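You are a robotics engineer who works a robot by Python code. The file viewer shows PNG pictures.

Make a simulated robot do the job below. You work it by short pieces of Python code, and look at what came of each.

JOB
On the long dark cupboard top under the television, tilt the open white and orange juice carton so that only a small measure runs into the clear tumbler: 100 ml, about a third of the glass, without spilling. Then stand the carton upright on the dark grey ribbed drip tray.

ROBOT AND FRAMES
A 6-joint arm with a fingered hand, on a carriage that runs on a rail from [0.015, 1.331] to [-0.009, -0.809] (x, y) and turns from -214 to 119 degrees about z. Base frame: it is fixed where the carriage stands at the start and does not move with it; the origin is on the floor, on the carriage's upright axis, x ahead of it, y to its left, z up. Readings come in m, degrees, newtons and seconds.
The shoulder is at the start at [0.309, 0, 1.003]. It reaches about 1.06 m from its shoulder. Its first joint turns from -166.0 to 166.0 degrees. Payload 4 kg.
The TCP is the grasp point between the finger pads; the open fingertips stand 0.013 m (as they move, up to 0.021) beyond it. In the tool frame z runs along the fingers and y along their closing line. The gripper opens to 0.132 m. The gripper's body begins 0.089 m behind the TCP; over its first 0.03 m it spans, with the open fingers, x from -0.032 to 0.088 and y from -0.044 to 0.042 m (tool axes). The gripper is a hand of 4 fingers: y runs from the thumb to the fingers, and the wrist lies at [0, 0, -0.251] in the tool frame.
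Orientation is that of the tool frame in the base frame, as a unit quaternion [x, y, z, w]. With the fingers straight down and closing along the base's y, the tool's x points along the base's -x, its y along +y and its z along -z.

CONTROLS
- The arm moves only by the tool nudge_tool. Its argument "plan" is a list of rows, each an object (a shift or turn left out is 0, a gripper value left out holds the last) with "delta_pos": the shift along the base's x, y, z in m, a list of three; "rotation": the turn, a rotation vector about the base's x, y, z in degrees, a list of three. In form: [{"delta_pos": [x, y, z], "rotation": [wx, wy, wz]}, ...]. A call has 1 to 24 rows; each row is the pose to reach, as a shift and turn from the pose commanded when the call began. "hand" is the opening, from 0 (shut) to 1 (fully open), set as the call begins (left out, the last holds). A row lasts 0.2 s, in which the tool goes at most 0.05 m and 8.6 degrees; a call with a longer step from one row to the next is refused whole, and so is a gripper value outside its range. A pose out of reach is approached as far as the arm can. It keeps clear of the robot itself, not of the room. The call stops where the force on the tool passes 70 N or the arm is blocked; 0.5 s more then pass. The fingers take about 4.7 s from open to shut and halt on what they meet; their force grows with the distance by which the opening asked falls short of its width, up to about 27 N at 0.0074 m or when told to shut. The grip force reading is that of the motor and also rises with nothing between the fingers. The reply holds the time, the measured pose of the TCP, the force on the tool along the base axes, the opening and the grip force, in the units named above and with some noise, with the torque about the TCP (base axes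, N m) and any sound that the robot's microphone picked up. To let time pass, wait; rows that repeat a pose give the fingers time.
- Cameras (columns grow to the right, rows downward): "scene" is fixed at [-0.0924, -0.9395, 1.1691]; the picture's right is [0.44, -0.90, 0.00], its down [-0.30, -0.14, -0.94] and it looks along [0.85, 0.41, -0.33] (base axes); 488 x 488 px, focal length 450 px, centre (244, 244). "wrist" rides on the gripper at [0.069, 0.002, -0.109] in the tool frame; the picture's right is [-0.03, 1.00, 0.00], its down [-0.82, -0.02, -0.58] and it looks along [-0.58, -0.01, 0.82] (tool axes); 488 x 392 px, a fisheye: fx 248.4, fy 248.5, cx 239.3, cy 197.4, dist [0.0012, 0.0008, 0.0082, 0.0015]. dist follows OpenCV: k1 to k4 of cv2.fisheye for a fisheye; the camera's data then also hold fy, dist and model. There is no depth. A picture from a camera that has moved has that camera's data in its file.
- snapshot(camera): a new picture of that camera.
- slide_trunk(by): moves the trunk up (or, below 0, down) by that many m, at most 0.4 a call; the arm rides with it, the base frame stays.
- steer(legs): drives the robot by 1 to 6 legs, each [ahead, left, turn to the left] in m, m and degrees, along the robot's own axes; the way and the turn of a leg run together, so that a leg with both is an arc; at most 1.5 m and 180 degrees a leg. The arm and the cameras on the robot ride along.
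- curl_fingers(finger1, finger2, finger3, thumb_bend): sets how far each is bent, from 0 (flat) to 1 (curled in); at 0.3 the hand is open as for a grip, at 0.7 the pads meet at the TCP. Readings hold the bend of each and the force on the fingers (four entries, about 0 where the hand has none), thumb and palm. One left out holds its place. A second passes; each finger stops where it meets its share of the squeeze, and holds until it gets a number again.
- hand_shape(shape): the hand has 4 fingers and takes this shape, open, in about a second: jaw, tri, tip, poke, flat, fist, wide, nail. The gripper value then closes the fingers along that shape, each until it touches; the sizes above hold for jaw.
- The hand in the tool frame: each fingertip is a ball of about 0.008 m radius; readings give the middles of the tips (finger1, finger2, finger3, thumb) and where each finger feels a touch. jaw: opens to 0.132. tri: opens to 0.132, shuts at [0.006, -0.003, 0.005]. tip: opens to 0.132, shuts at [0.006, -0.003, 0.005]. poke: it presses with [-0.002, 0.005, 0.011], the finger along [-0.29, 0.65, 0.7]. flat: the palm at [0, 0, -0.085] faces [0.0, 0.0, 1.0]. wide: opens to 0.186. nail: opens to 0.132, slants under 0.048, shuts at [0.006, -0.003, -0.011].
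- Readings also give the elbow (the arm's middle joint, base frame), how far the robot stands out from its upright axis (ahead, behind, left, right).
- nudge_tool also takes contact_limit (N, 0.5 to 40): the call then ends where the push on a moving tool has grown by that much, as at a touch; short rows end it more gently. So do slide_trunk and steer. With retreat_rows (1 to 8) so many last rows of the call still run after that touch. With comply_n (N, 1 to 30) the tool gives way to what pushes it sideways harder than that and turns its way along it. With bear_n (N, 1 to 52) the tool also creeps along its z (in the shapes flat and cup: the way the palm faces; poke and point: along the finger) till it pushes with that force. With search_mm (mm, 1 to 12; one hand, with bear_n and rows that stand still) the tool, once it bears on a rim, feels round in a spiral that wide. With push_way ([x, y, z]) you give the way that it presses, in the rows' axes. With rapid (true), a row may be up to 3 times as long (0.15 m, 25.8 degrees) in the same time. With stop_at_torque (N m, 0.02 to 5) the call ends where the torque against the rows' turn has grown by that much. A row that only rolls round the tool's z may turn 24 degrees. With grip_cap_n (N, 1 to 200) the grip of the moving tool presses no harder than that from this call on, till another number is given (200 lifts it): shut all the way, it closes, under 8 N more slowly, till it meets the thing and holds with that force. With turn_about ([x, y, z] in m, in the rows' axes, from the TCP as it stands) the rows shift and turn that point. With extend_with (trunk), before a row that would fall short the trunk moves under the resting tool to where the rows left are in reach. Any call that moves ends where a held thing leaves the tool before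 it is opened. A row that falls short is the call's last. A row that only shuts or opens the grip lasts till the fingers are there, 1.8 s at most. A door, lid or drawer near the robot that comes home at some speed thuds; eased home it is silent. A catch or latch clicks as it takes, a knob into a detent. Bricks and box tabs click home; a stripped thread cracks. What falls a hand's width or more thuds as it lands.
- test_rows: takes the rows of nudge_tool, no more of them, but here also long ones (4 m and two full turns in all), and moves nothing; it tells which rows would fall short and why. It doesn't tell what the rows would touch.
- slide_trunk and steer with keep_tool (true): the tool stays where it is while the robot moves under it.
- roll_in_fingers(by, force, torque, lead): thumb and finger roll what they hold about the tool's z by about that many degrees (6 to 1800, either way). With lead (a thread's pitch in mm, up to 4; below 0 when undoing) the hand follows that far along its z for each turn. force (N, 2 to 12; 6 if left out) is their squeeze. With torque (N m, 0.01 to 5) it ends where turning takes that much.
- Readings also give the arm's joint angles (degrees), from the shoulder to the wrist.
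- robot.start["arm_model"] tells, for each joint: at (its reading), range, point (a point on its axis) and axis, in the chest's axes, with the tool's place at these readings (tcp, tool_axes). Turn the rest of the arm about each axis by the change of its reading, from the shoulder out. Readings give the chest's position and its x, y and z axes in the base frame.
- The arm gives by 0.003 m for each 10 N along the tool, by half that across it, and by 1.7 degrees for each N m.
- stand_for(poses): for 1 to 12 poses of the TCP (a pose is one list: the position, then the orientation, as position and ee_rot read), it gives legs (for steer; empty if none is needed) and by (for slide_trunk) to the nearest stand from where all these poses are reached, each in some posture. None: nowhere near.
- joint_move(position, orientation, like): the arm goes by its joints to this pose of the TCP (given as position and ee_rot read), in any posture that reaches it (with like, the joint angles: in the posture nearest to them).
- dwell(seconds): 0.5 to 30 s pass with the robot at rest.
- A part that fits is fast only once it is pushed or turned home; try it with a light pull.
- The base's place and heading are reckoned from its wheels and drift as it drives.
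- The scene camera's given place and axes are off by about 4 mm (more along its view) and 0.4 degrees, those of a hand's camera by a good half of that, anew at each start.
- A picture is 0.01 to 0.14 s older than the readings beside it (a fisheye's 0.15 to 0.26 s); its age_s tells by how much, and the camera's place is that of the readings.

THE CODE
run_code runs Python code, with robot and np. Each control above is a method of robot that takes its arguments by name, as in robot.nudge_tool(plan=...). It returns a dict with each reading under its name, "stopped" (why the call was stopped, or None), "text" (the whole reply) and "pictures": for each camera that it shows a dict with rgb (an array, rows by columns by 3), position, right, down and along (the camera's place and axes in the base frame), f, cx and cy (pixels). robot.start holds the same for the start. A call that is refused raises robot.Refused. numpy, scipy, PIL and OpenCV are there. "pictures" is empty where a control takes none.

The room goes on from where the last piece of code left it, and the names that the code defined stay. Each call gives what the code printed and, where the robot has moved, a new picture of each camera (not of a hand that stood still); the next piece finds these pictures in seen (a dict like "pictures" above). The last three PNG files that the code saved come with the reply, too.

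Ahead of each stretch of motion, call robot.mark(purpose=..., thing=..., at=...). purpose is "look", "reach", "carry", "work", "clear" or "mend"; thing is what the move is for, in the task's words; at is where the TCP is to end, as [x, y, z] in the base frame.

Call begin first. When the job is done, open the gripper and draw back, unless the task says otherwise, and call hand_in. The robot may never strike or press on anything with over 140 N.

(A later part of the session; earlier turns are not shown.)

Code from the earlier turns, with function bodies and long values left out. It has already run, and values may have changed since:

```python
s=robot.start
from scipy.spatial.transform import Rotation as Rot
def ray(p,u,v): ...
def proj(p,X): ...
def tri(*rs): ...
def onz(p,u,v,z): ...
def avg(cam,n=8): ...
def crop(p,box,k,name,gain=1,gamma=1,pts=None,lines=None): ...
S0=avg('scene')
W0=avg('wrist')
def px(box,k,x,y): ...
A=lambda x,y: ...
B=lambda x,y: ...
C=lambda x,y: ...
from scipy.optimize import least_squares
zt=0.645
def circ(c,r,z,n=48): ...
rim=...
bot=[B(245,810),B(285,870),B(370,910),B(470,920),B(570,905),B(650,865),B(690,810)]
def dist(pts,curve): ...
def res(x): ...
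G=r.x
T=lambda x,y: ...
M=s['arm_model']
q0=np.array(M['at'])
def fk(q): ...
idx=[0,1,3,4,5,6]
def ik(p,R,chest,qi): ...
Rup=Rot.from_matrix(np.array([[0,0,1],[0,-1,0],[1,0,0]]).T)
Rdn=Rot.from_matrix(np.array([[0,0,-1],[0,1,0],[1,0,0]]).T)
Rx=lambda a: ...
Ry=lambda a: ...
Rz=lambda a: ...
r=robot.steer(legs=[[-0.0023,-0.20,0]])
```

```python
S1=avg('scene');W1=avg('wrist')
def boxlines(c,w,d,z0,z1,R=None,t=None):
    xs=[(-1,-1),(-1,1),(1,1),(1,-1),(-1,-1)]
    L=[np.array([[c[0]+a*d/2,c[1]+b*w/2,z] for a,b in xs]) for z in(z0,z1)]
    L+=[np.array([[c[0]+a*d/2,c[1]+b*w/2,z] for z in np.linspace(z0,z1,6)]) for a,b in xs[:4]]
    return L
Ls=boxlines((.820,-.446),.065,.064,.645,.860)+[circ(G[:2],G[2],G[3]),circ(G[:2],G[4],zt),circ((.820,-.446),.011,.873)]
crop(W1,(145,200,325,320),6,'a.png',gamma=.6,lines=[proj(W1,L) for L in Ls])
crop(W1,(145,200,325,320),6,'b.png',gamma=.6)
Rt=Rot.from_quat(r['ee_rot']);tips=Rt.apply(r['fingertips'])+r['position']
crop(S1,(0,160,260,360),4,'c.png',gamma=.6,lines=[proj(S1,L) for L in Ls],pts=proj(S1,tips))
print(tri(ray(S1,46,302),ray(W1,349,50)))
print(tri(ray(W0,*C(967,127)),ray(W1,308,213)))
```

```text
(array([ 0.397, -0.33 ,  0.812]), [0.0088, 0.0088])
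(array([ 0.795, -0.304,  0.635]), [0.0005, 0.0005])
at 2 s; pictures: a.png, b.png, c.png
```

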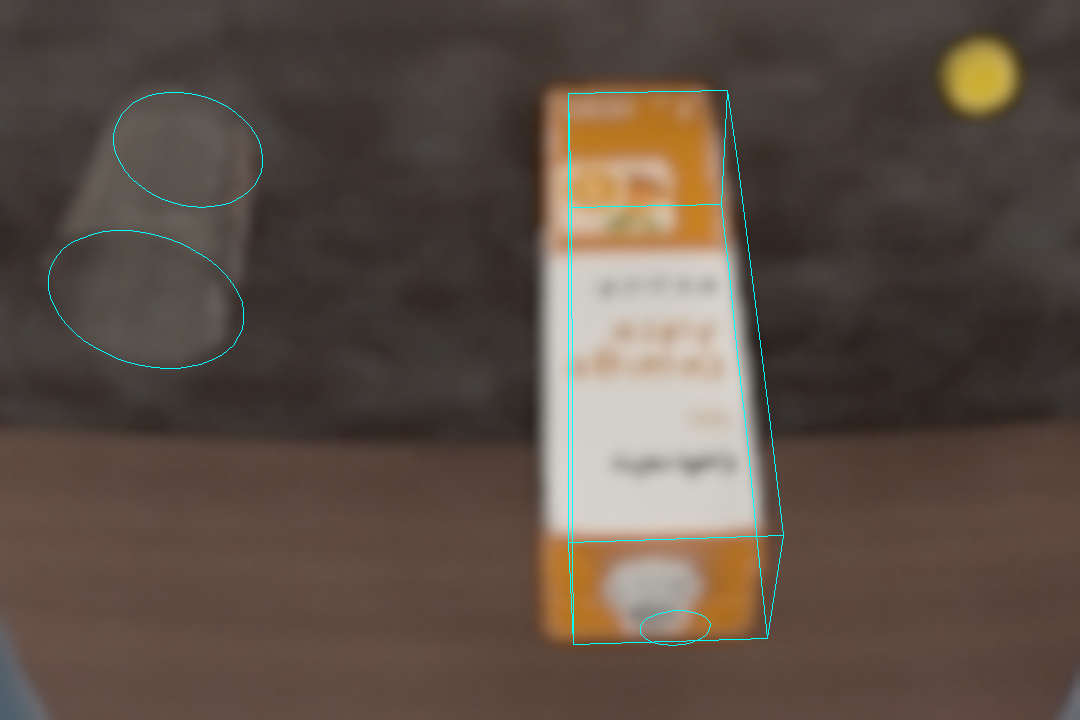

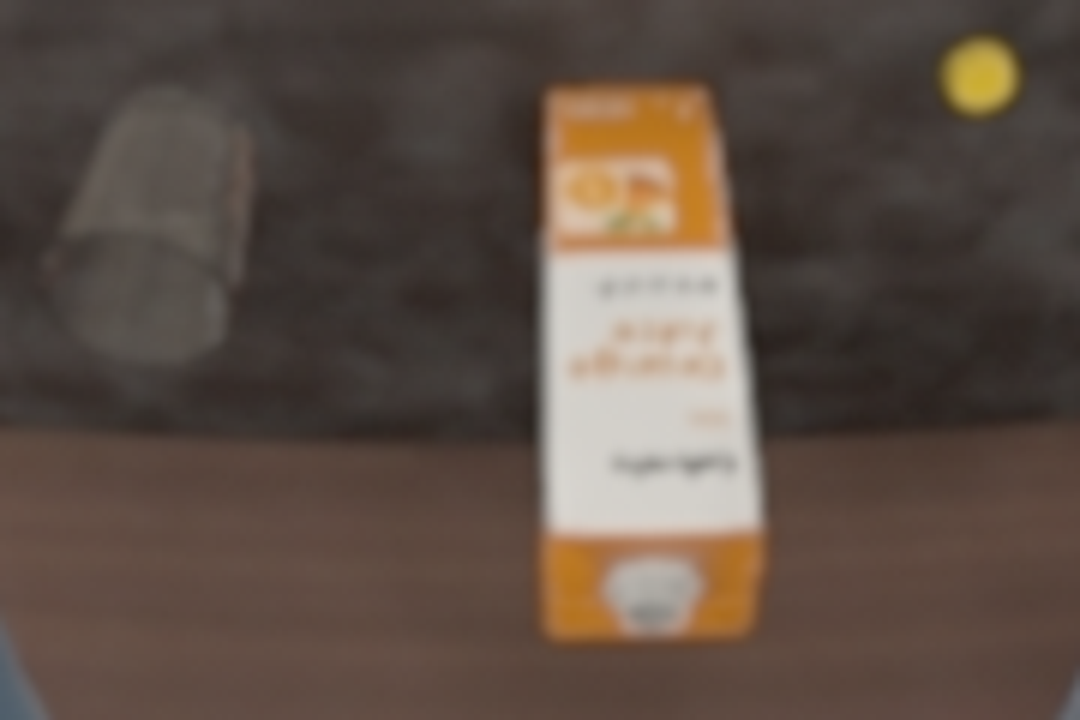

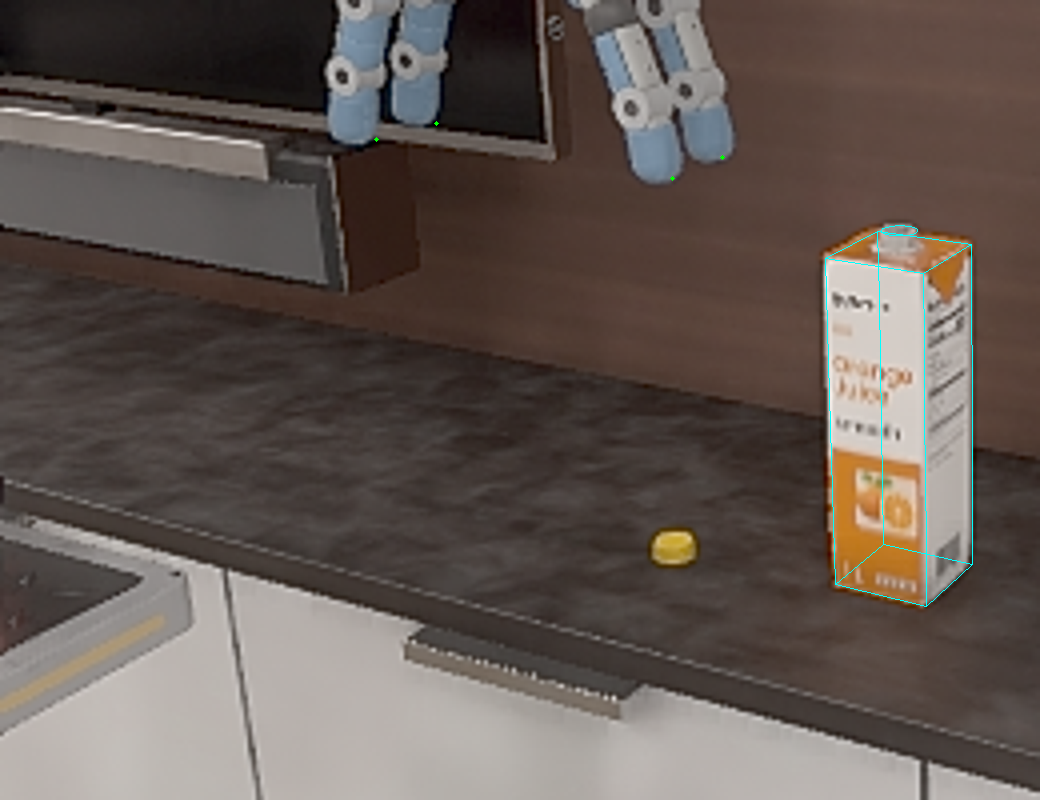

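```python
chest=np.array(r['chest position'])
cur_p=np.array(r['position']);cur_R=Rot.from_quat(r['ee_rot'])
qa=np.array(r['joint angles'])
pre=np.array([.725,-.452,.745])
qb,e=ik(pre,Rup,chest,np.array([50,20,0,110,130,70,-100.]));print(qb,e)
def rows(poses,p0=None,R0=None):
    p0=cur_p if p0 is None else p0;R0=cur_R if R0 is None else R0
    return [dict(delta_pos=[float(v) for v in np.array(p)-p0],rotation=[float(v) for v in (R*R0.inv()).as_rotvec(degrees=True)]) for p,R in poses]
def steps(poses):
    ps=[(cur_p,cur_R)]+list(poses)
    return np.array([[np.linalg.norm(b[0]-a[0]),np.degrees((b[1]*a[1].inv()).magnitude())] for a,b in zip(ps[:-1],ps[1:])])
path=[]
for u in np.linspace(0,1,25)[1:]:
    a,b,pts=fk(qa+(qb-qa)*u);path.append((a+chest,Rot.from_matrix(b)));print(a+chest,b[:,2],pts[5]+chest,pts[3]+chest)
print(steps(path).T)
print(robot.test_rows(plan=rows(path))['text'])
```

```text
[  57.083   70.356    0.     131.85   120.937  101.852 -108.918] 3.897606737357506e-08
[ 0.486 -0.454  0.987] [ 0.018  0.116 -0.993] [ 0.481 -0.483  1.237] [ 0.313 -0.204  1.429]
[ 0.498 -0.436  0.973] [ 0.041  0.226 -0.973] [ 0.488 -0.493  1.217] [ 0.325 -0.224  1.428]
[ 0.511 -0.419  0.961] [ 0.069  0.332 -0.941] [ 0.494 -0.502  1.197] [ 0.337 -0.245  1.425]
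[ 0.525 -0.402  0.951] [ 0.101  0.43  -0.897] [ 0.5   -0.511  1.176] [ 0.35  -0.265  1.421]
[ 0.54  -0.387  0.943] [ 0.138  0.52  -0.843] [ 0.505 -0.518  1.155] [ 0.362 -0.285  1.416]
[ 0.555 -0.374  0.937] [ 0.18   0.599 -0.78 ] [ 0.509 -0.524  1.133] [ 0.374 -0.304  1.409]
[ 0.57  -0.362  0.932] [ 0.227  0.666 -0.711] [ 0.513 -0.529  1.11 ] [ 0.386 -0.323  1.401]
[ 0.586 -0.352  0.928] [ 0.277  0.72  -0.636] [ 0.516 -0.533  1.088] [ 0.398 -0.342  1.392]
[ 0.602 -0.345  0.925] [ 0.332  0.761 -0.557] [ 0.519 -0.536  1.065] [ 0.41  -0.36   1.381]
[ 0.618 -0.34   0.922] [ 0.389  0.788 -0.477] [ 0.52  -0.538  1.042] [ 0.421 -0.378  1.37 ]
[ 0.634 -0.337  0.919] [ 0.448  0.801 -0.398] [ 0.521 -0.539  1.019] [ 0.432 -0.395  1.357]
[ 0.65  -0.337  0.915] [ 0.509  0.799 -0.32 ] [ 0.522 -0.538  0.996] [ 0.442 -0.411  1.343]
[ 0.665 -0.34   0.911] [ 0.57   0.783 -0.247] [ 0.521 -0.537  0.973] [ 0.453 -0.427  1.328]
[ 0.679 -0.344  0.905] [ 0.631  0.754 -0.18 ] [ 0.52  -0.534  0.95 ] [ 0.462 -0.442  1.312]
[ 0.692 -0.351  0.898] [ 0.691  0.713 -0.119] [ 0.519 -0.53   0.928] [ 0.472 -0.456  1.295]
[ 0.704 -0.36   0.888] [ 0.748  0.66  -0.067] [ 0.516 -0.526  0.905] [ 0.481 -0.469  1.277]
[ 0.715 -0.37   0.877] [ 0.801  0.598 -0.024] [ 0.513 -0.52   0.883] [ 0.489 -0.482  1.259]
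[ 0.723 -0.381  0.864] [0.85  0.526 0.01 ] [ 0.51  -0.513  0.862] [ 0.497 -0.493  1.239]
[ 0.73  -0.393  0.849] [0.894 0.447 0.033] [ 0.505 -0.505  0.841] [ 0.504 -0.503  1.219]
[ 0.734 -0.405  0.832] [0.931 0.363 0.045] [ 0.5   -0.496  0.82 ] [ 0.511 -0.513  1.198]
[ 0.736 -0.418  0.812] [0.96  0.274 0.048] [ 0.494 -0.487  0.8  ] [ 0.517 -0.521  1.176]
[ 0.735 -0.43   0.791] [0.982 0.183 0.041] [ 0.488 -0.476  0.781] [ 0.522 -0.529  1.154]
[ 0.731 -0.441  0.769] [0.996 0.091 0.024] [ 0.481 -0.464  0.763] [ 0.527 -0.535  1.131]
[ 0.725 -0.452  0.745] [ 1. -0.  0.] [ 0.474 -0.452  0.745] [ 0.531 -0.54   1.108]
[[0.028 0.026 0.025 0.024 0.022 0.021 0.02  0.019 0.018 0.017 0.016 0.016 0.016 0.016 0.017 0.017 0.018 0.019 0.02  0.022 0.023 0.024 0.026 0.027]
 [8.035 7.986 7.997 8.003 8.002 7.996 7.982 7.961 7.932 7.895 7.85  7.797 7.735 7.664 7.584 7.495 7.398 7.292 7.177 7.055 6.924 6.786 6.64  6.489]]
would fall short: row 24 (row 24: joint 3, 4 at its end (1 is at the shoulder); short by 0.006 m and 60.0 degrees; another posture of the arm reaches the last pose; with extend_with the robot looks for a place from which the rows are in reach)
fingertips at the last pose, as now bent (base frame): [[0.73, -0.525, 0.764], [0.73, -0.525, 0.728], [0.73, -0.377, 0.727], [0.73, -0.377, 0.763]]
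at 2 s; pictures: scene, wrist
```

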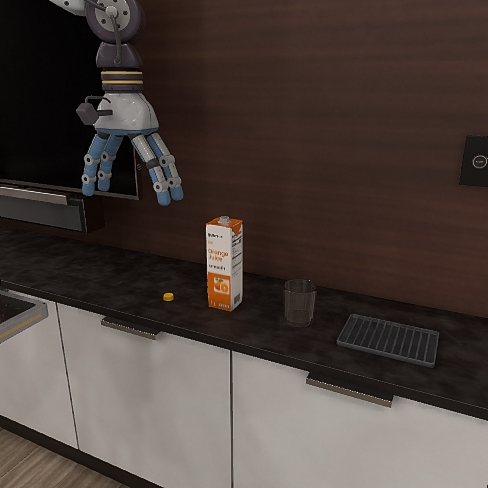

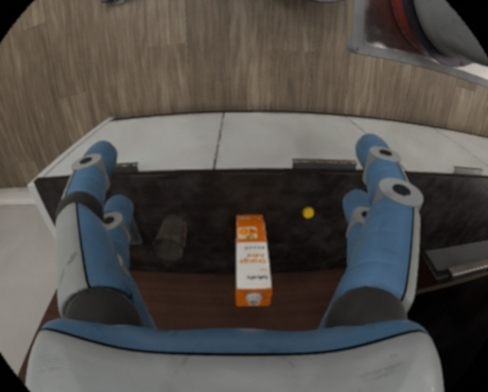

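```python
def rows(poses,p0=None,R0=None):
    p0=cur_p if p0 is None else p0;R0=cur_R if R0 is None else R0
    out=[];last=np.zeros(3)
    for p,R in poses:
        v=(R*R0.inv()).as_rotvec(degrees=True);n=np.linalg.norm(v)
        if n>90:
            w=v-360*v/n
            if np.linalg.norm(w-last)<np.linalg.norm(v-last): v=w
        last=v
        out.append(dict(delta_pos=[float(x) for x in np.array(p)-p0],rotation=[float(x) for x in v]))
    return out
hand_box=np.array([[a,b,c] for a in(-.035,.035) for b in(-.095,.095) for c in(-.03,.013)])
path=[]
for u in np.linspace(0,1,25)[1:]:
    a,b,pts=fk(qa+(qb-qa)*u);p=a+chest
    bump=np.sin(np.pi*u**2.5)
    p=p+np.array([-.03*bump,-.05*np.sin(np.pi*u),-.025*np.sin(np.pi*u**1.6)])
    R=Rot.from_matrix(b);path.append((p,R))
    print(p,round((R.apply(hand_box)+p)[:,0].max(),3),p+R.apply([0,0,-.251]))
print(steps(path).T)
print(robot.test_rows(plan=rows(path))['text'])
```

```text
[ 0.486 -0.46   0.987] 0.528 [ 0.481 -0.489  1.236]
[ 0.498 -0.449  0.971] 0.547 [ 0.488 -0.506  1.216]
[ 0.511 -0.438  0.958] 0.567 [ 0.494 -0.521  1.194]
[ 0.524 -0.427  0.946] 0.587 [ 0.499 -0.535  1.171]
[ 0.538 -0.418  0.936] 0.606 [ 0.503 -0.548  1.148]
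[ 0.552 -0.409  0.928] 0.625 [ 0.506 -0.559  1.124]
[ 0.566 -0.402  0.921] 0.644 [ 0.509 -0.569  1.1  ]
[ 0.58  -0.395  0.915] 0.662 [ 0.51  -0.576  1.075]
[ 0.594 -0.391  0.91 ] 0.678 [ 0.511 -0.582  1.05 ]
[ 0.608 -0.388  0.905] 0.694 [ 0.51  -0.586  1.024]
[ 0.621 -0.387  0.899] 0.708 [ 0.509 -0.588  0.999]
[ 0.634 -0.387  0.894] 0.721 [ 0.506 -0.588  0.974]
[ 0.646 -0.389  0.888] 0.732 [ 0.503 -0.586  0.95 ]
[ 0.657 -0.393  0.881] 0.741 [ 0.499 -0.582  0.926]
[ 0.668 -0.397  0.873] 0.748 [ 0.494 -0.576  0.903]
[ 0.677 -0.403  0.864] 0.753 [ 0.489 -0.569  0.88 ]
[ 0.686 -0.409  0.853] 0.756 [ 0.484 -0.559  0.859]
[ 0.693 -0.416  0.841] 0.757 [ 0.48  -0.548  0.839]
[ 0.7   -0.423  0.828] 0.757 [ 0.476 -0.535  0.82 ]
[ 0.707 -0.43   0.814] 0.756 [ 0.473 -0.521  0.802]
[ 0.712 -0.437  0.798] 0.753 [ 0.471 -0.506  0.786]
[ 0.718 -0.443  0.781] 0.749 [ 0.471 -0.489  0.771]
[ 0.722 -0.448  0.764] 0.745 [ 0.472 -0.471  0.757]
[ 0.725 -0.452  0.745] 0.738 [ 0.474 -0.452  0.745]
[[0.024 0.023 0.022 0.021 0.019 0.018 0.017 0.016 0.016 0.015 0.014 0.014 0.014 0.014 0.014 0.014 0.015 0.016 0.016 0.017 0.018 0.019 0.019 0.019]
 [8.035 7.986 7.997 8.003 8.002 7.996 7.982 7.961 7.932 7.895 7.85  7.797 7.735 7.664 7.584 7.495 7.398 7.292 7.177 7.055 6.924 6.786 6.64  6.489]]
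every row is in reach
fingertips at the last pose, as now bent (base frame): [[0.73, -0.525, 0.764], [0.73, -0.525, 0.728], [0.73, -0.377, 0.727], [0.73, -0.377, 0.763]]
at 2 s; pictures: scene, wrist
```

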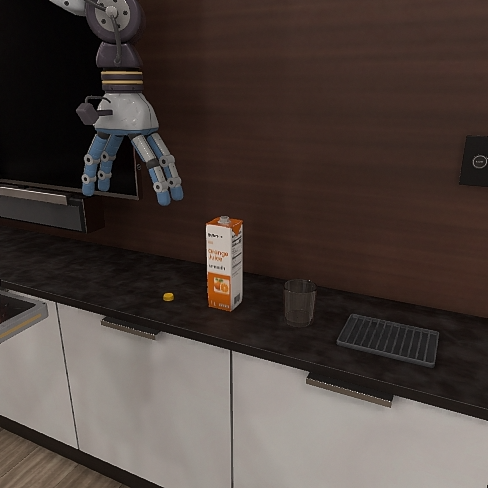

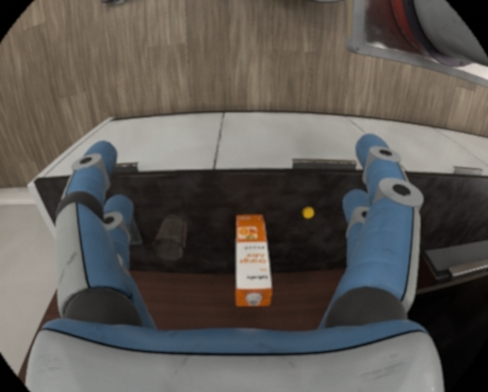

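```python
log=[]
def go(poses,**kw):
    global cur_p,cur_R,r
    r=robot.nudge_tool(plan=rows(poses),**kw)
    if r['stopped'] is None: cur_p,cur_R=np.array(poses[-1][0],float),poses[-1][1]
    else: cur_p,cur_R=np.array(r['position']),Rot.from_quat(r['ee_rot'])
    log.append(r);return r
robot.mark(purpose='reach',thing='juice carton',at=list(pre))
go(path);print(r['text'])
```

```text
t: 7.0
position: [0.7261, -0.4509, 0.7441]
ee_rot: [0.707, 0.0, 0.707, 0.0]
wrist_force: [0.3, -0.6, 0.8]
wrist_torque: [0.02, -0.01, 0.03]
finger_gap: 0.1316
finger_force: 0.1
shape: jaw
bend: [0.3, 0.3, 0.3, 0.3]
finger forces: [0.0, 0.0, 0.0, 0.0, 0.0, 0.1]
fingertips: [[0.0175, 0.0741, 0.005], [-0.0175, 0.0733, 0.0053], [-0.0172, -0.0731, 0.0047], [0.0184, -0.0741, 0.0049]]
joint angles: [56.9, 70.5, 0.0, 131.7, 121.1, 102.0, -108.8]
elbow: [0.5326, -0.5371, 1.1057]
joints allow a turn about the tool's z of: [280.0, -60.0]
trunk travel left (down, up): [-0.318, 0.31]
robot x, y, heading: [-0.0017, -0.1929, 0.2]
stands out: [0.743, 0.3, 1.757, 0.846]
chest position: [0.3066, -0.1945, 1.0036]
chest axes: [[1.0, 0.0021, 0.0], [-0.0021, 1.0, 0.0], [0.0, 0.0, 1.0]]
at 7 s; pictures: scene, wrist
```

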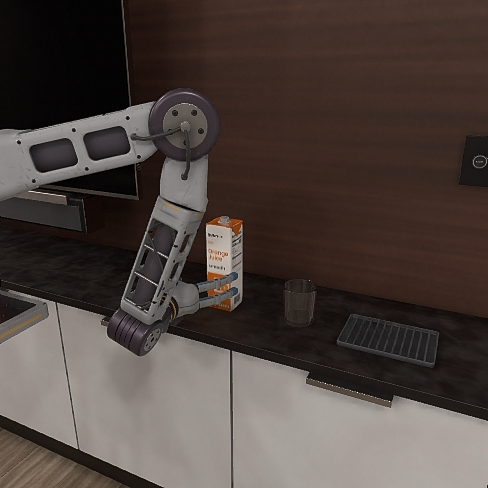

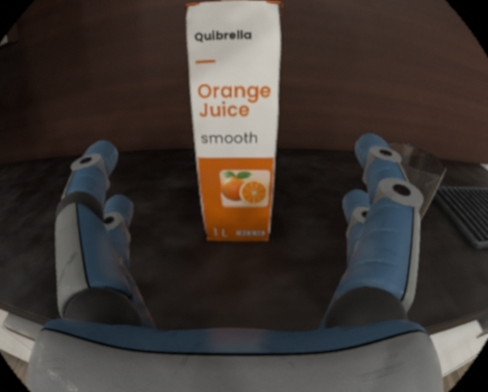

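```python
d=robot.dwell(seconds=1.5);print(d['text']);F0=d
W2=avg('wrist')
Ls=boxlines((.820,-.452),.065,.064,.645,.860)+[circ(G[:2]+[0,-.006],G[2],G[3]),circ(G[:2]+[0,-.006],G[4],zt)]
crop(W2,(160,0,320,260),4,'a.png',gamma=.8,lines=[proj(W2,L) for L in Ls])
crop(W2,(340,120,488,260),7,'b.png',gamma=.6,lines=[proj(W2,L) for L in Ls])
```

```text
t: 8.5
position: [0.726, -0.4509, 0.7444]
ee_rot: [0.708, 0.0, 0.707, 0.0]
wrist_force: [-0.2, -0.1, -0.6]
mean force: [0.21, 0.01, 0.16]
wrist_torque: [0.01, 0.0, 0.0]
finger_gap: 0.1316
finger_force: 0.1
shape: jaw
bend: [0.3, 0.3, 0.3, 0.3]
finger forces: [0.0, 0.1, 0.1, 0.0, 0.0, 0.1]
fingertips: [[0.0175, 0.0741, 0.005], [-0.0175, 0.0733, 0.0053], [-0.0172, -0.0731, 0.0047], [0.0184, -0.0741, 0.0049]]
joint angles: [56.9, 70.5, 0.0, 131.7, 121.1, 101.9, -108.9]
elbow: [0.5326, -0.5371, 1.1057]
trunk travel left (down, up): [-0.318, 0.31]
robot x, y, heading: [-0.0017, -0.1929, 0.2]
stands out: [0.743, 0.3, 1.757, 0.846]
chest position: [0.3067, -0.1945, 1.0036]
chest axes: [[1.0, 0.0021, 0.0], [-0.0021, 1.0, 0.0], [0.0, 0.0, 1.0]]
at 8 s; pictures: scene, wrist, a.png, b.png
```

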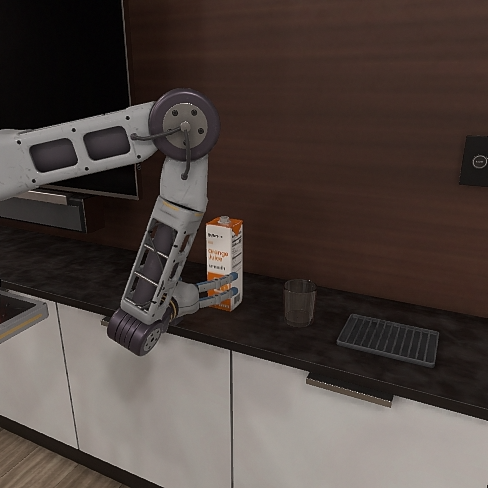

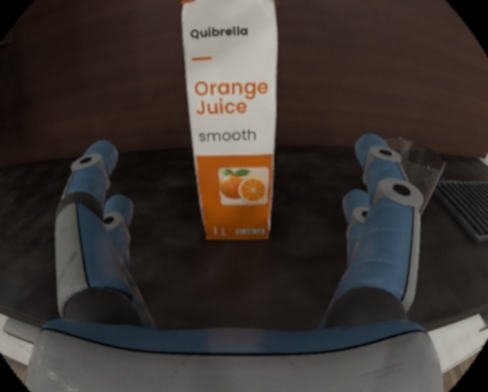

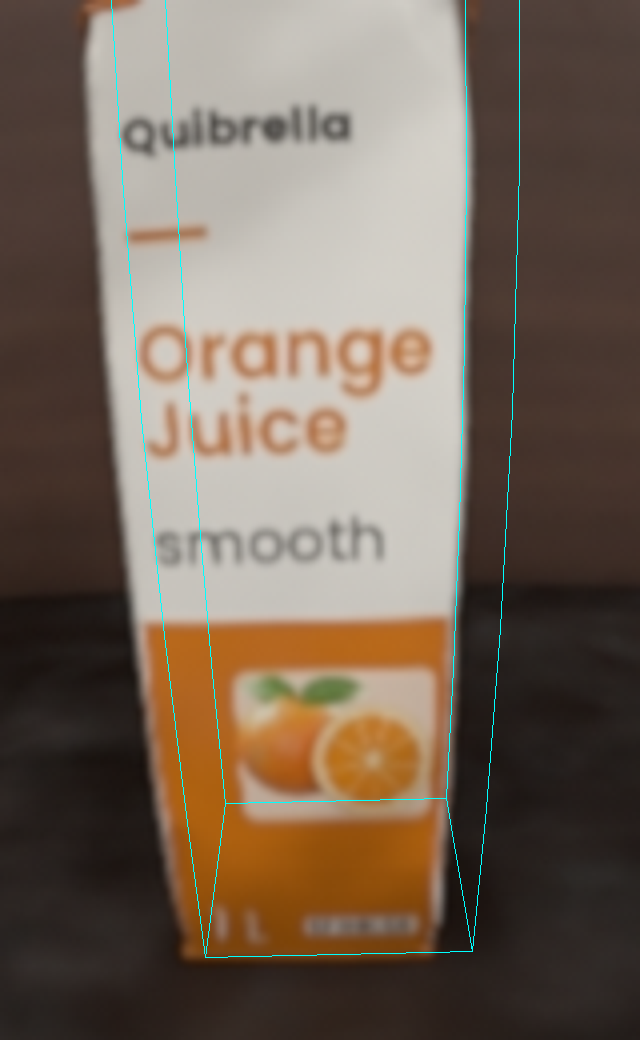

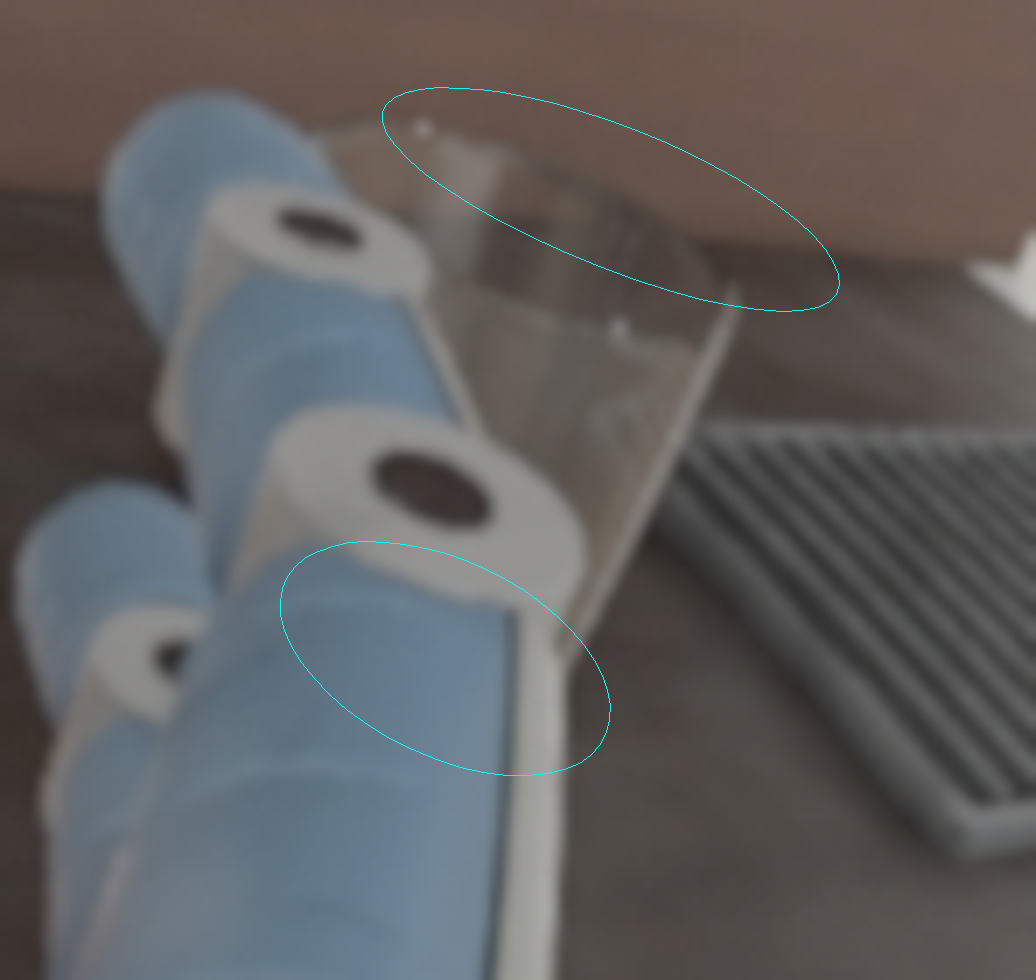

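```python
np.set_printoptions(precision=4,suppress=True,linewidth=150)
for W,rr in((W0,s),(W1,dict(position=[0.4737, -0.4718, 1.0047],ee_rot=[0,1,0,0])),(W2,d)):
    Rt=Rot.from_quat(rr['ee_rot']);print(W['position'],Rt.inv().apply(W['position']-rr['position']),Rt.inv().apply(W['right']),Rt.inv().apply(W['along']))
print(S0['position'],S1['position'],S1['along'])
S2=avg('scene')
crop(W2,(170,140,300,250),8,'a.png',gamma=.8)
crop(W2,(368,120,488,260),7,'b.png',gamma=.6)
crop(S2,(160,250,260,330),10,'c.png',gamma=.7,pts=proj(S2,Rot.from_quat(d['ee_rot']).apply(d['fingertips'])+d['position']))
```

```text
[ 0.4065 -0.2762  1.1137] [ 0.0687  0.0021 -0.1092] [-0.0207  0.9998  0.0009] [-0.5778 -0.0127  0.8161]
[ 0.4043 -0.4699  1.1134] [ 0.0694  0.0019 -0.1087] [-0.023   0.9997 -0.0015] [-0.5775 -0.0121  0.8164]
[ 0.6161 -0.452   0.8142] [ 0.0696  0.0011 -0.11  ] [-0.0267  0.9997  0.0012] [-0.574  -0.0164  0.8186]
[-0.0924 -0.9395  1.1691] [-0.0924 -0.9395  1.1691] [ 0.8494  0.4106 -0.3316]
at 8 s; pictures: a.png, b.png, c.png
```

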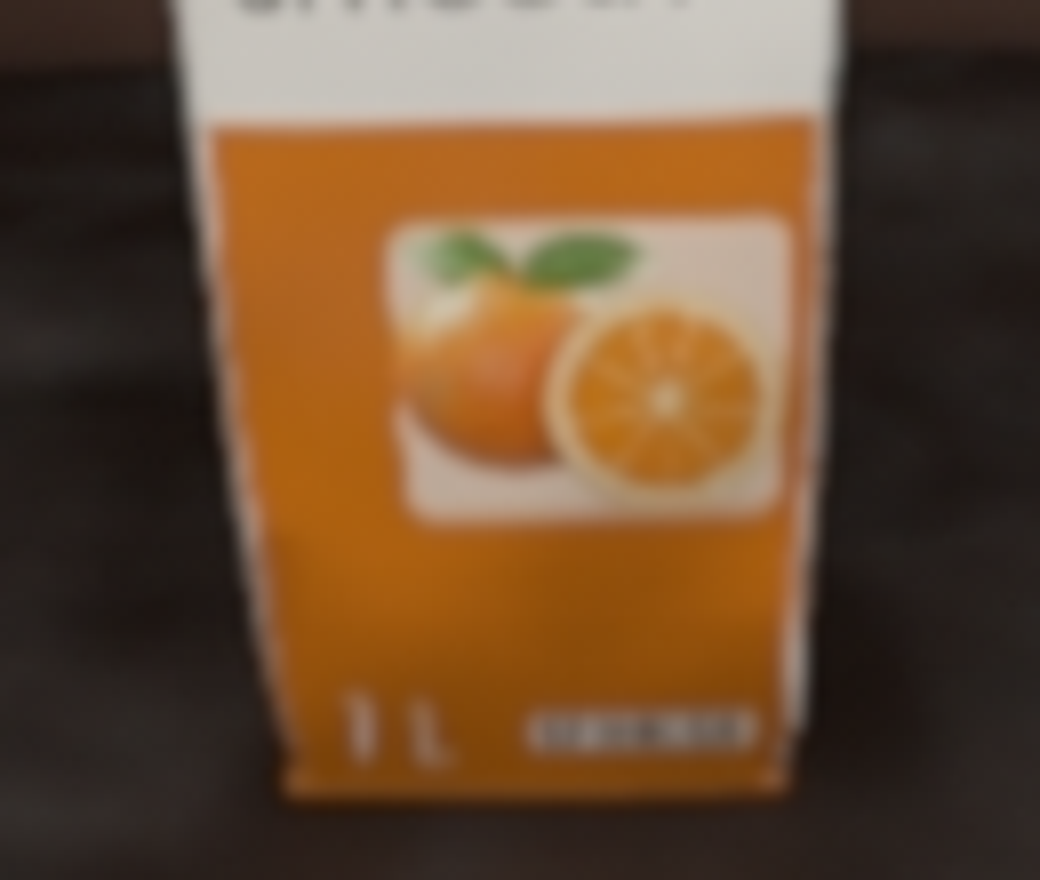

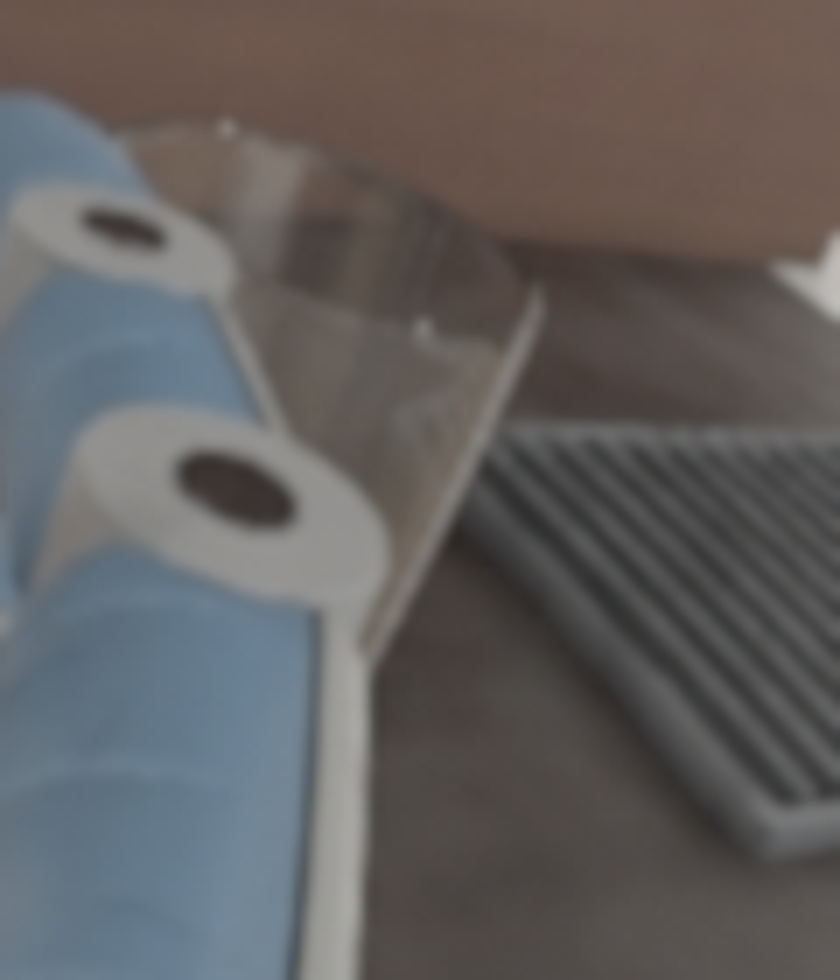

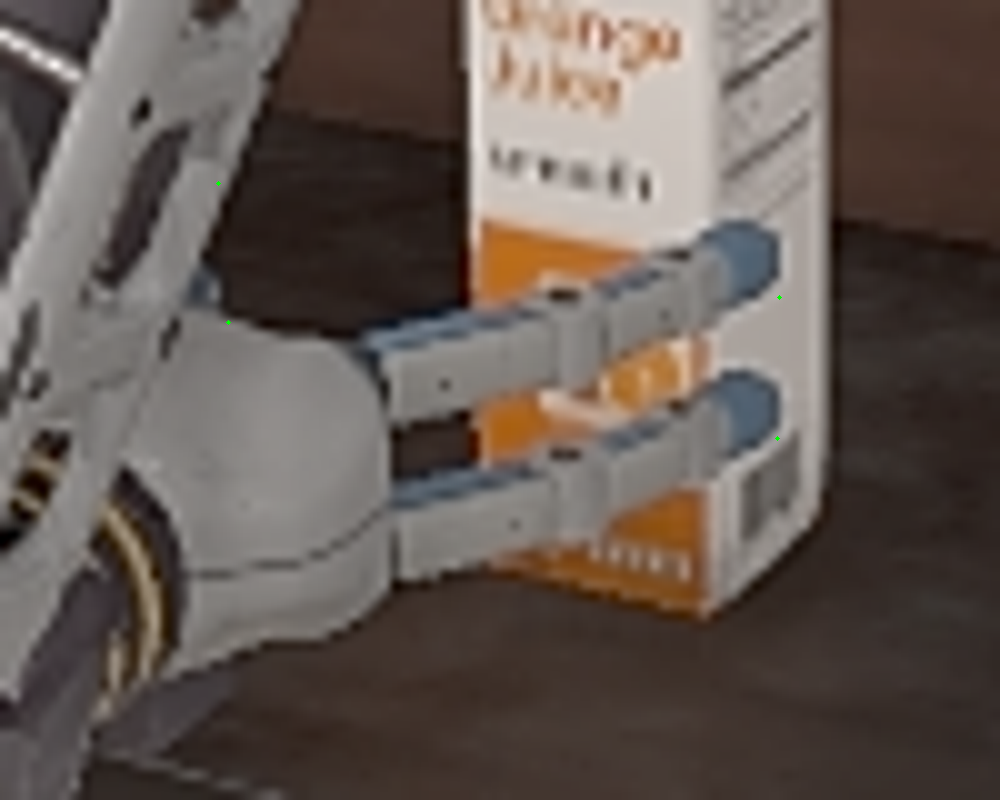

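```python
D=lambda x,y:px((145,200),6,x,y);E=lambda x,y:px((170,140),8,x,y);Fp=lambda x,y:px((368,120),7,x,y)
obs={'FLb':dict(S=A(185,1022),W0=C(558,132),W1=D(708,86),W2=E(285,800)),
'FRb':dict(S=A(410,1066),W0=C(340,132),W1=D(545,88),W2=E(790,797)),
'FLm':dict(S=A(182,670),W0=C(498,378),W1=D(727,248),W2=E(212,130)),
'FRm':dict(S=A(402,710),W0=C(260,370),W1=D(553,252),W2=E(815,118)),
'FLt':dict(S=A(160,193),W0=C(420,786),W1=D(762,530)),
'FRt':dict(S=A(415,228),W0=C(132,768),W1=D(545,537)),
'BLt':dict(S=A(285,120),W0=C(478,948),W1=D(752,637)),
'BRt':dict(S=A(530,148),W0=C(205,928),W1=D(548,640)),
'spout':dict(S=A(346,122),W0=C(298,905),W1=D(654,616)),
'cap':dict(S=px((150,200),6,112,580),W0=C(967,127),W1=D(980,76)),
'slice':dict(S=A(345,830),W0=C(345,285),W1=D(588,190),W2=E(666,398)),
'trayFL':dict(S=T(405,487),W0=px((0,140),4,118,264),W2=Fp(770,828))}
rims=dict(S=rim,W1=[D(45,270),D(80,236),D(130,230),D(190,248),D(232,295),D(215,348),D(160,366),D(100,352)],W2=[Fp(120,133),Fp(170,122),Fp(227,125),Fp(310,147),Fp(400,185),Fp(480,235),Fp(540,300),Fp(500,340),Fp(423,330),Fp(320,298),Fp(250,272)])
s1=lambda x,y:px((0,160),4,x,y);s2=lambda x,y:px((160,250),10,x,y)
ft=np.array(d['fingertips'])-[0,0,.0015]
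tipobs=[(Rot.from_quat([0,1,0,0]).apply(ft)+[0.4737,-0.4718,1.0047],[s1(353,121),s1(415,103),s1(708,139),s1(656,159)]),
 (Rot.from_quat(d['ee_rot']).apply(ft[:2])+d['position'],[s2(745,256),s2(745,403)])]
def adj(p,e,extra=np.zeros(6)):
    q={k:v for k,v in p.items()};Mx=np.stack([p['right'],p['down'],p['along']],1)
    q['position']=p['position']+Mx@e[:3]+extra[:3]
    Mx=Rot.from_rotvec(extra[3:]).as_matrix()@Mx@Rot.from_rotvec(e[3:]).as_matrix()
    q['right'],q['down'],q['along']=Mx.T;return q
names=list(obs)
def sdist(pts,curve):
    out=[]
    for q in pts:
        i=np.argmin(np.linalg.norm(curve[:-1]-np.array(q),axis=1));t=curve[i+1]-curve[i];t/=np.linalg.norm(t);v=np.array(q)-curve[i];out.append(t[0]*v[1]-t[1]*v[0])
    return np.array(out)
def cams(x): return dict(S=adj(S0,x[:6]),W0=adj(W0,x[6:12],x[12:18]),W1=adj(W1,x[6:12],x[18:24]),W2=adj(W2,x[6:12]))
def resb(x):
    c=cams(x);g=x[24:29];X=x[29:].reshape(-1,3);o=[]
    for n,p in zip(names,X):
        for k,uv in obs[n].items(): o+=list((proj(c[k],p)[0]-uv)/.6)
    for k,pts in rims.items(): o+=list(sdist(pts,proj(c[k],circ(g[:2],g[2],g[3],400)))/.8)
    o+=list(sdist(bot,proj(c['S'],circ(g[:2],g[4],(X[0,2]+X[1,2])/2,400)))/.8)
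    for Tp,uv in tipobs: o+=list((proj(c['S'],Tp)-np.array(uv)).ravel()/1.2)
    sg=np.r_[.004,.004,.008,[np.radians(.4)]*3,[.0025]*3,[np.radians(.25)]*3,.003,.006,.001,[np.radians(.2)]*3,[.001]*3,[np.radians(.2)]*3]
    return np.r_[o,x[:24]/sg]
x0=np.r_[np.zeros(24),G,np.concatenate([tri(ray(S0,*obs[n]['S']),ray(W0,*obs[n]['W0']))[0] for n in names])]
rb=least_squares(resb,x0,x_scale=.001);x=rb.x
print(np.sqrt(np.mean(rb.fun**2)),np.abs(rb.fun).max())
for i in range(4): print(x[6*i:6*i+3],np.degrees(x[6*i+3:6*i+6]))
print('glass',x[24:29]);G2=x[24:29]
for n,p in zip(names,x[29:].reshape(-1,3)): print(n,p)
CM=cams(x);eS=x[:6];eW=x[6:12]
```

```text
3.6960204918586865 28.813558643683262
[ 0.0081  0.0054 -0.0234] [-0.136   0.2735 -0.1553]
[-0.0213 -0.0025  0.0056] [-0.5635  4.0143  0.3102]
[ 0.0193 -0.0264 -0.0027] [2.4453 0.1422 0.655 ]
[-0.0003 -0.0004  0.0002] [-0.6289 -0.3149 -0.3774]
glass [ 0.841  -0.6513  0.0421  0.7178  0.0312]
FLb [ 0.8215 -0.4045  0.614 ]
FRb [ 0.8159 -0.4742  0.6175]
FLm [ 0.8209 -0.4057  0.7165]
FRm [ 0.8199 -0.4721  0.7166]
FLt [ 0.8095 -0.4134  0.8476]
FRt [ 0.8158 -0.4804  0.8421]
BLt [ 0.8754 -0.4115  0.8496]
BRt [ 0.8794 -0.4802  0.8452]
spout [ 0.8429 -0.4467  0.8585]
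cap [ 0.8224 -0.2808  0.6177]
slice [ 0.824  -0.4566  0.6772]
trayFL [ 0.7551 -0.7812  0.6417]
at 8 s; pictures: none, as the robot has not moved
```

```python
obs['trayFL']=dict(S=T(405,487),W2=Fp(770,828));obs['trayFR']=dict(S=T(990,622),W0=px((0,140),4,118,264))
names=list(obs)
x0=np.r_[np.zeros(24),G,np.concatenate([tri(*[ray(dict(S=S0,W0=W0,W1=W1,W2=W2)[k],*uv) for k,uv in obs[n].items()])[0] for n in names])]
rb=least_squares(resb,x0,x_scale=.001);x=rb.x
print(np.sqrt(np.mean(rb.fun**2)),np.abs(rb.fun).max())
for i in range(4): print(x[6*i:6*i+3],np.degrees(x[6*i+3:6*i+6]))
print('glass',x[24:29]);G2=x[24:29]
for n,p in zip(names,x[29:].reshape(-1,3)): print(n,p)
CM=cams(x);eS=x[:6];eW=x[6:12];print(np.round(rb.fun,1))
```

```text
0.45970657125887654 1.3063330240528896
[0.0007 0.0028 0.004 ] [-0.263   0.3851  0.2057]
[0.0022 0.0014 0.0005] [ 0.0443  0.2165 -0.1785]
[-0.0005  0.0001 -0.0003] [-0.0175  0.0638  0.0381]
[-0.      0.0002  0.0002] [ 0.1639 -0.0142 -0.0605]
glass [ 0.8311 -0.6459  0.039   0.7206  0.0335]
FLb [ 0.8002 -0.4144  0.6295]
FRb [ 0.798  -0.4804  0.6313]
FLm [ 0.8016 -0.4159  0.7252]
FRm [ 0.799  -0.4785  0.7265]
FLt [ 0.8043 -0.4126  0.8481]
FRt [ 0.8049 -0.481   0.8483]
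BLt [ 0.8685 -0.4119  0.8507]
BRt [ 0.8668 -0.4816  0.8516]
spout [ 0.8357 -0.4465  0.8613]
cap [ 0.7924 -0.2989  0.6372]
slice [ 0.799  -0.4636  0.6926]
trayFL [ 0.7627 -0.7569  0.6395]
trayFR [ 0.763  -0.9534  0.6399]
[-0.2 -0.7  0.7  0.6 -0.3  0.   0.3  0.5  0.1  0.3 -0.2  0.3  1.3  0.   0.4  0.  -0.2  0.3 -0.3  0.1 -1.3  0.8 -0.6  0.2 -0.2  0.7  0.2 -0.1  0.2
  0.1  0.2 -0.2  0.1  0.  -0.1  0.2  0.1 -0.2  0.1  0.1 -0.2  0.   0.2 -0.   0.1 -0.8  0.4 -0.3 -0.5 -0.4  0.3 -0.2 -0.2 -0.6  0.4  0.4 -0.1  0.3
 -0.1 -0.4  0.1  0.7 -0.1  0.1 -0.1  0.1  0.1  0.   0.6  0.   0.  -0.6  1.3 -0.2  0.3 -0.2 -0.2  0.4  0.1 -0.3 -0.2  0.3 -0.3  0.6  0.4 -0.5  0.2
  0.3  0.2  0.1 -0.6  0.   0.7  0.4  0.2  0.1  0.6 -0.5 -0.5 -0.1  0.6  0.7  0.5  0.8  0.7 -0.5 -0.1  0.2 -0.3 -0.7 -0.9  0.3  0.7 -0.6 -1.3 -0.9
 -0.5  0.3  0.6  0.3 -0.2 -0.7  0.4  0.5  0.   0.3  0.5 -0.6 -0.2 -0.2 -0.1 -0.2  1.  -0.3  0.5  0.2  0.7  0.5 -0.7  1.   0.5  0.9  0.6  0.2  0.2
  0.9 -0.7 -0.2  0.  -0.3 -0.1  0.3  0.2 -0.   0.2  0.2  0.8 -0.1 -0.3]
at 8 s; pictures: none, as the robot has not moved
```

```python
def sm(u): return u*u*(3-2*u)
def line(p1,R1,n,f=sm):
    dv=(R1*cur_R.inv()).as_rotvec()
    return [(cur_p+(np.array(p1)-cur_p)*f(u),Rot.from_rotvec(dv*f(u))*cur_R) for u in np.linspace(0,1,n+1)[1:]]
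cur_p=np.array([.726,-.451,.7443])
gp=np.array([.833,-.447,.728])
robot.mark(purpose='reach',thing='juice carton',at=list(gp))
go(line(gp,Rup,8),hand=0.75);print(r['text'])
```

```text
t: 10.6
position: [0.8325, -0.4464, 0.7289]
ee_rot: [0.707, 0.001, 0.707, -0.001]
wrist_force: [0.0, 0.7, 1.3]
wrist_torque: [-0.02, 0.0, 0.01]
finger_gap: 0.0989
finger_force: 0.0
shape: jaw
bend: [0.4, 0.4, 0.4, 0.41]
finger forces: [0.0, 0.0, 0.0, 0.0, 0.1, 0.0]
fingertips: [[0.0179, 0.0569, 0.006], [-0.0187, 0.057, 0.0066], [-0.0175, -0.0574, 0.0063], [0.0184, -0.0583, 0.0061]]
joint angles: [42.6, 70.9, 0.0, 121.2, 136.8, 98.9, -98.2]
elbow: [0.6115, -0.4721, 1.1054]
joints allow a turn about the tool's z of: [270.0, -70.0]
trunk travel left (down, up): [-0.318, 0.31]
robot x, y, heading: [-0.0017, -0.1929, 0.2]
stands out: [0.851, 0.3, 1.757, 0.846]
chest position: [0.3067, -0.1944, 1.0036]
chest axes: [[1.0, 0.0021, 0.0], [-0.0021, 1.0, 0.0], [0.0, 0.0, 1.0]]
at 11 s; pictures: scene, wrist
```

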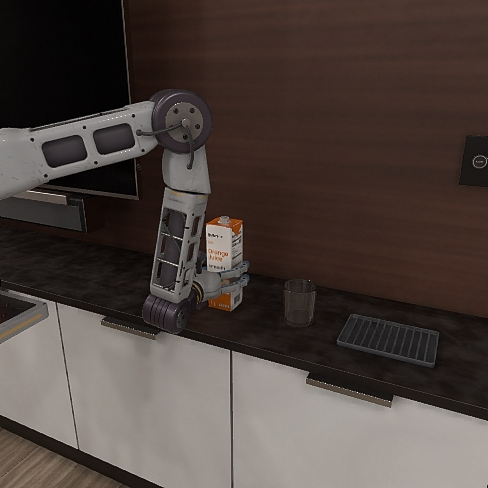

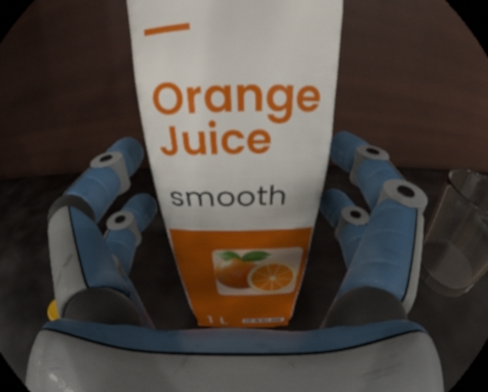

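```python
W3=avg('wrist');c3=adj(W3,eW)
zt=.630
Ls=boxlines((.834,-.447),.069,.066,zt,.850)+[circ(G2[:2],G2[2],G2[3]),circ(G2[:2],G2[4],zt),circ(G2[:2],G2[4]-.002,zt+.011)]
tp=Rot.from_quat(r['ee_rot']).apply(r['fingertips'])+r['position']
crop(c3,(80,0,400,340),3,'a.png',gamma=.8,lines=[proj(c3,L) for L in Ls],pts=proj(c3,tp))
crop(c3,(388,150,488,310),7,'b.png',gamma=.6,lines=[proj(c3,L) for L in Ls])
```

```text
at 11 s; pictures: a.png, b.png
```

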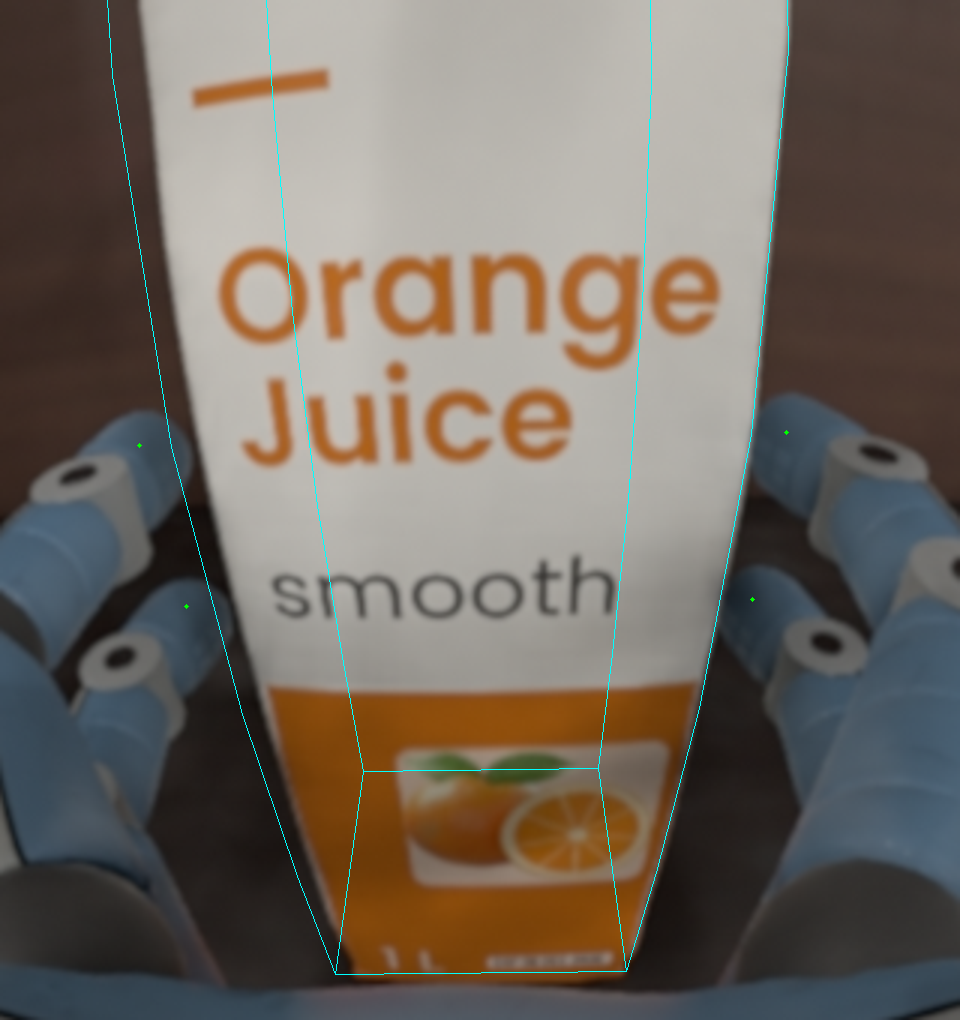

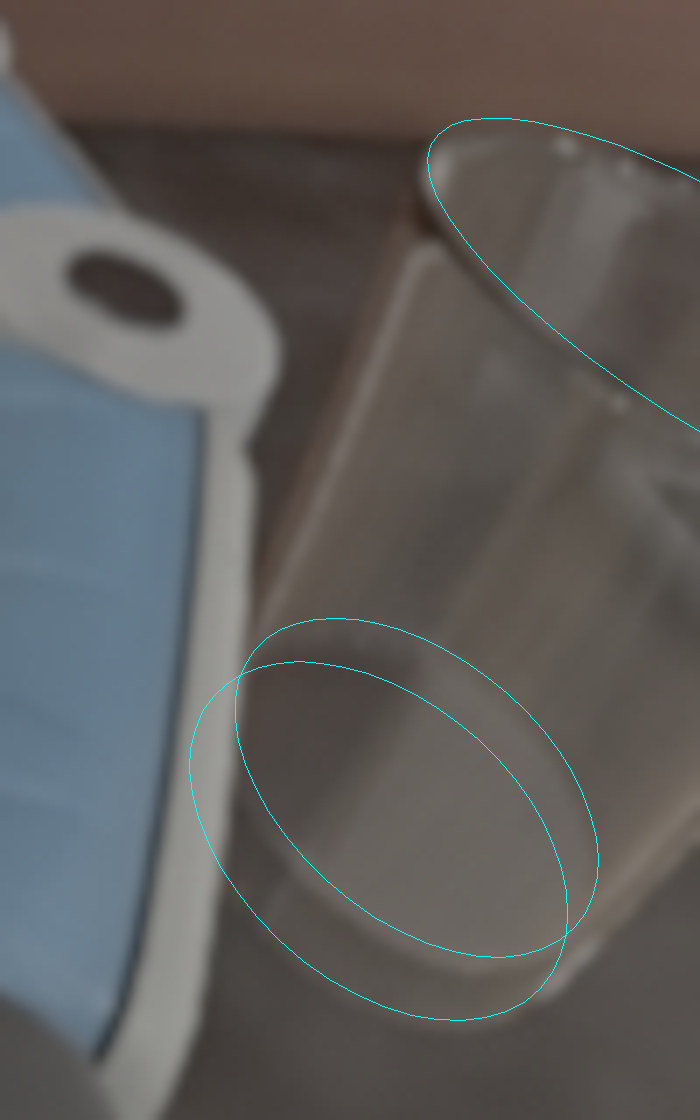

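```python
gp=np.array([.831,-.4485,.728])
robot.mark(purpose='reach',thing='juice carton',at=list(gp))
go(line(gp,Rup,2)+[(gp,Rup)]*7,hand=0.0,grip_cap_n=20);print(r['text'])
```

```text
t: 12.9
position: [0.83, -0.4472, 0.7289]
ee_rot: [0.707, 0.0, 0.708, 0.0]
wrist_force: [0.9, 0.3, 0.9]
mean force: [0.18, -0.03, 0.02]
wrist_torque: [0.0, -0.01, 0.03]
finger_gap: 0.0653
finger_force: 18.6
shape: jaw
bend: [0.49, 0.49, 0.51, 0.51]
finger forces: [1.1, 1.2, 0.9, 0.0, 1.5, 0.0]
fingertips: [[0.0183, 0.0421, 0.0049], [-0.0182, 0.0414, 0.0047], [-0.0176, -0.0393, 0.0051], [0.0177, -0.0395, 0.0062]]
touch: [[0.0183, 0.035, 0.0058], [-0.018, 0.0351, 0.0057], [-0.018, -0.0334, 0.0051], [0.0187, -0.0337, 0.0044]]
joint angles: [43.1, 70.9, 0.0, 121.4, 136.3, 99.0, -98.5]
elbow: [0.6075, -0.474, 1.1041]
joints allow a turn about the tool's z of: [270.0, -70.0]
trunk travel left (down, up): [-0.318, 0.31]
robot x, y, heading: [-0.0017, -0.1929, 0.2]
stands out: [0.849, 0.3, 1.757, 0.846]
chest position: [0.3067, -0.1944, 1.0036]
chest axes: [[1.0, 0.0022, 0.0], [-0.0022, 1.0, 0.0], [0.0, 0.0, 1.0]]
at 13 s; pictures: scene, wrist
```

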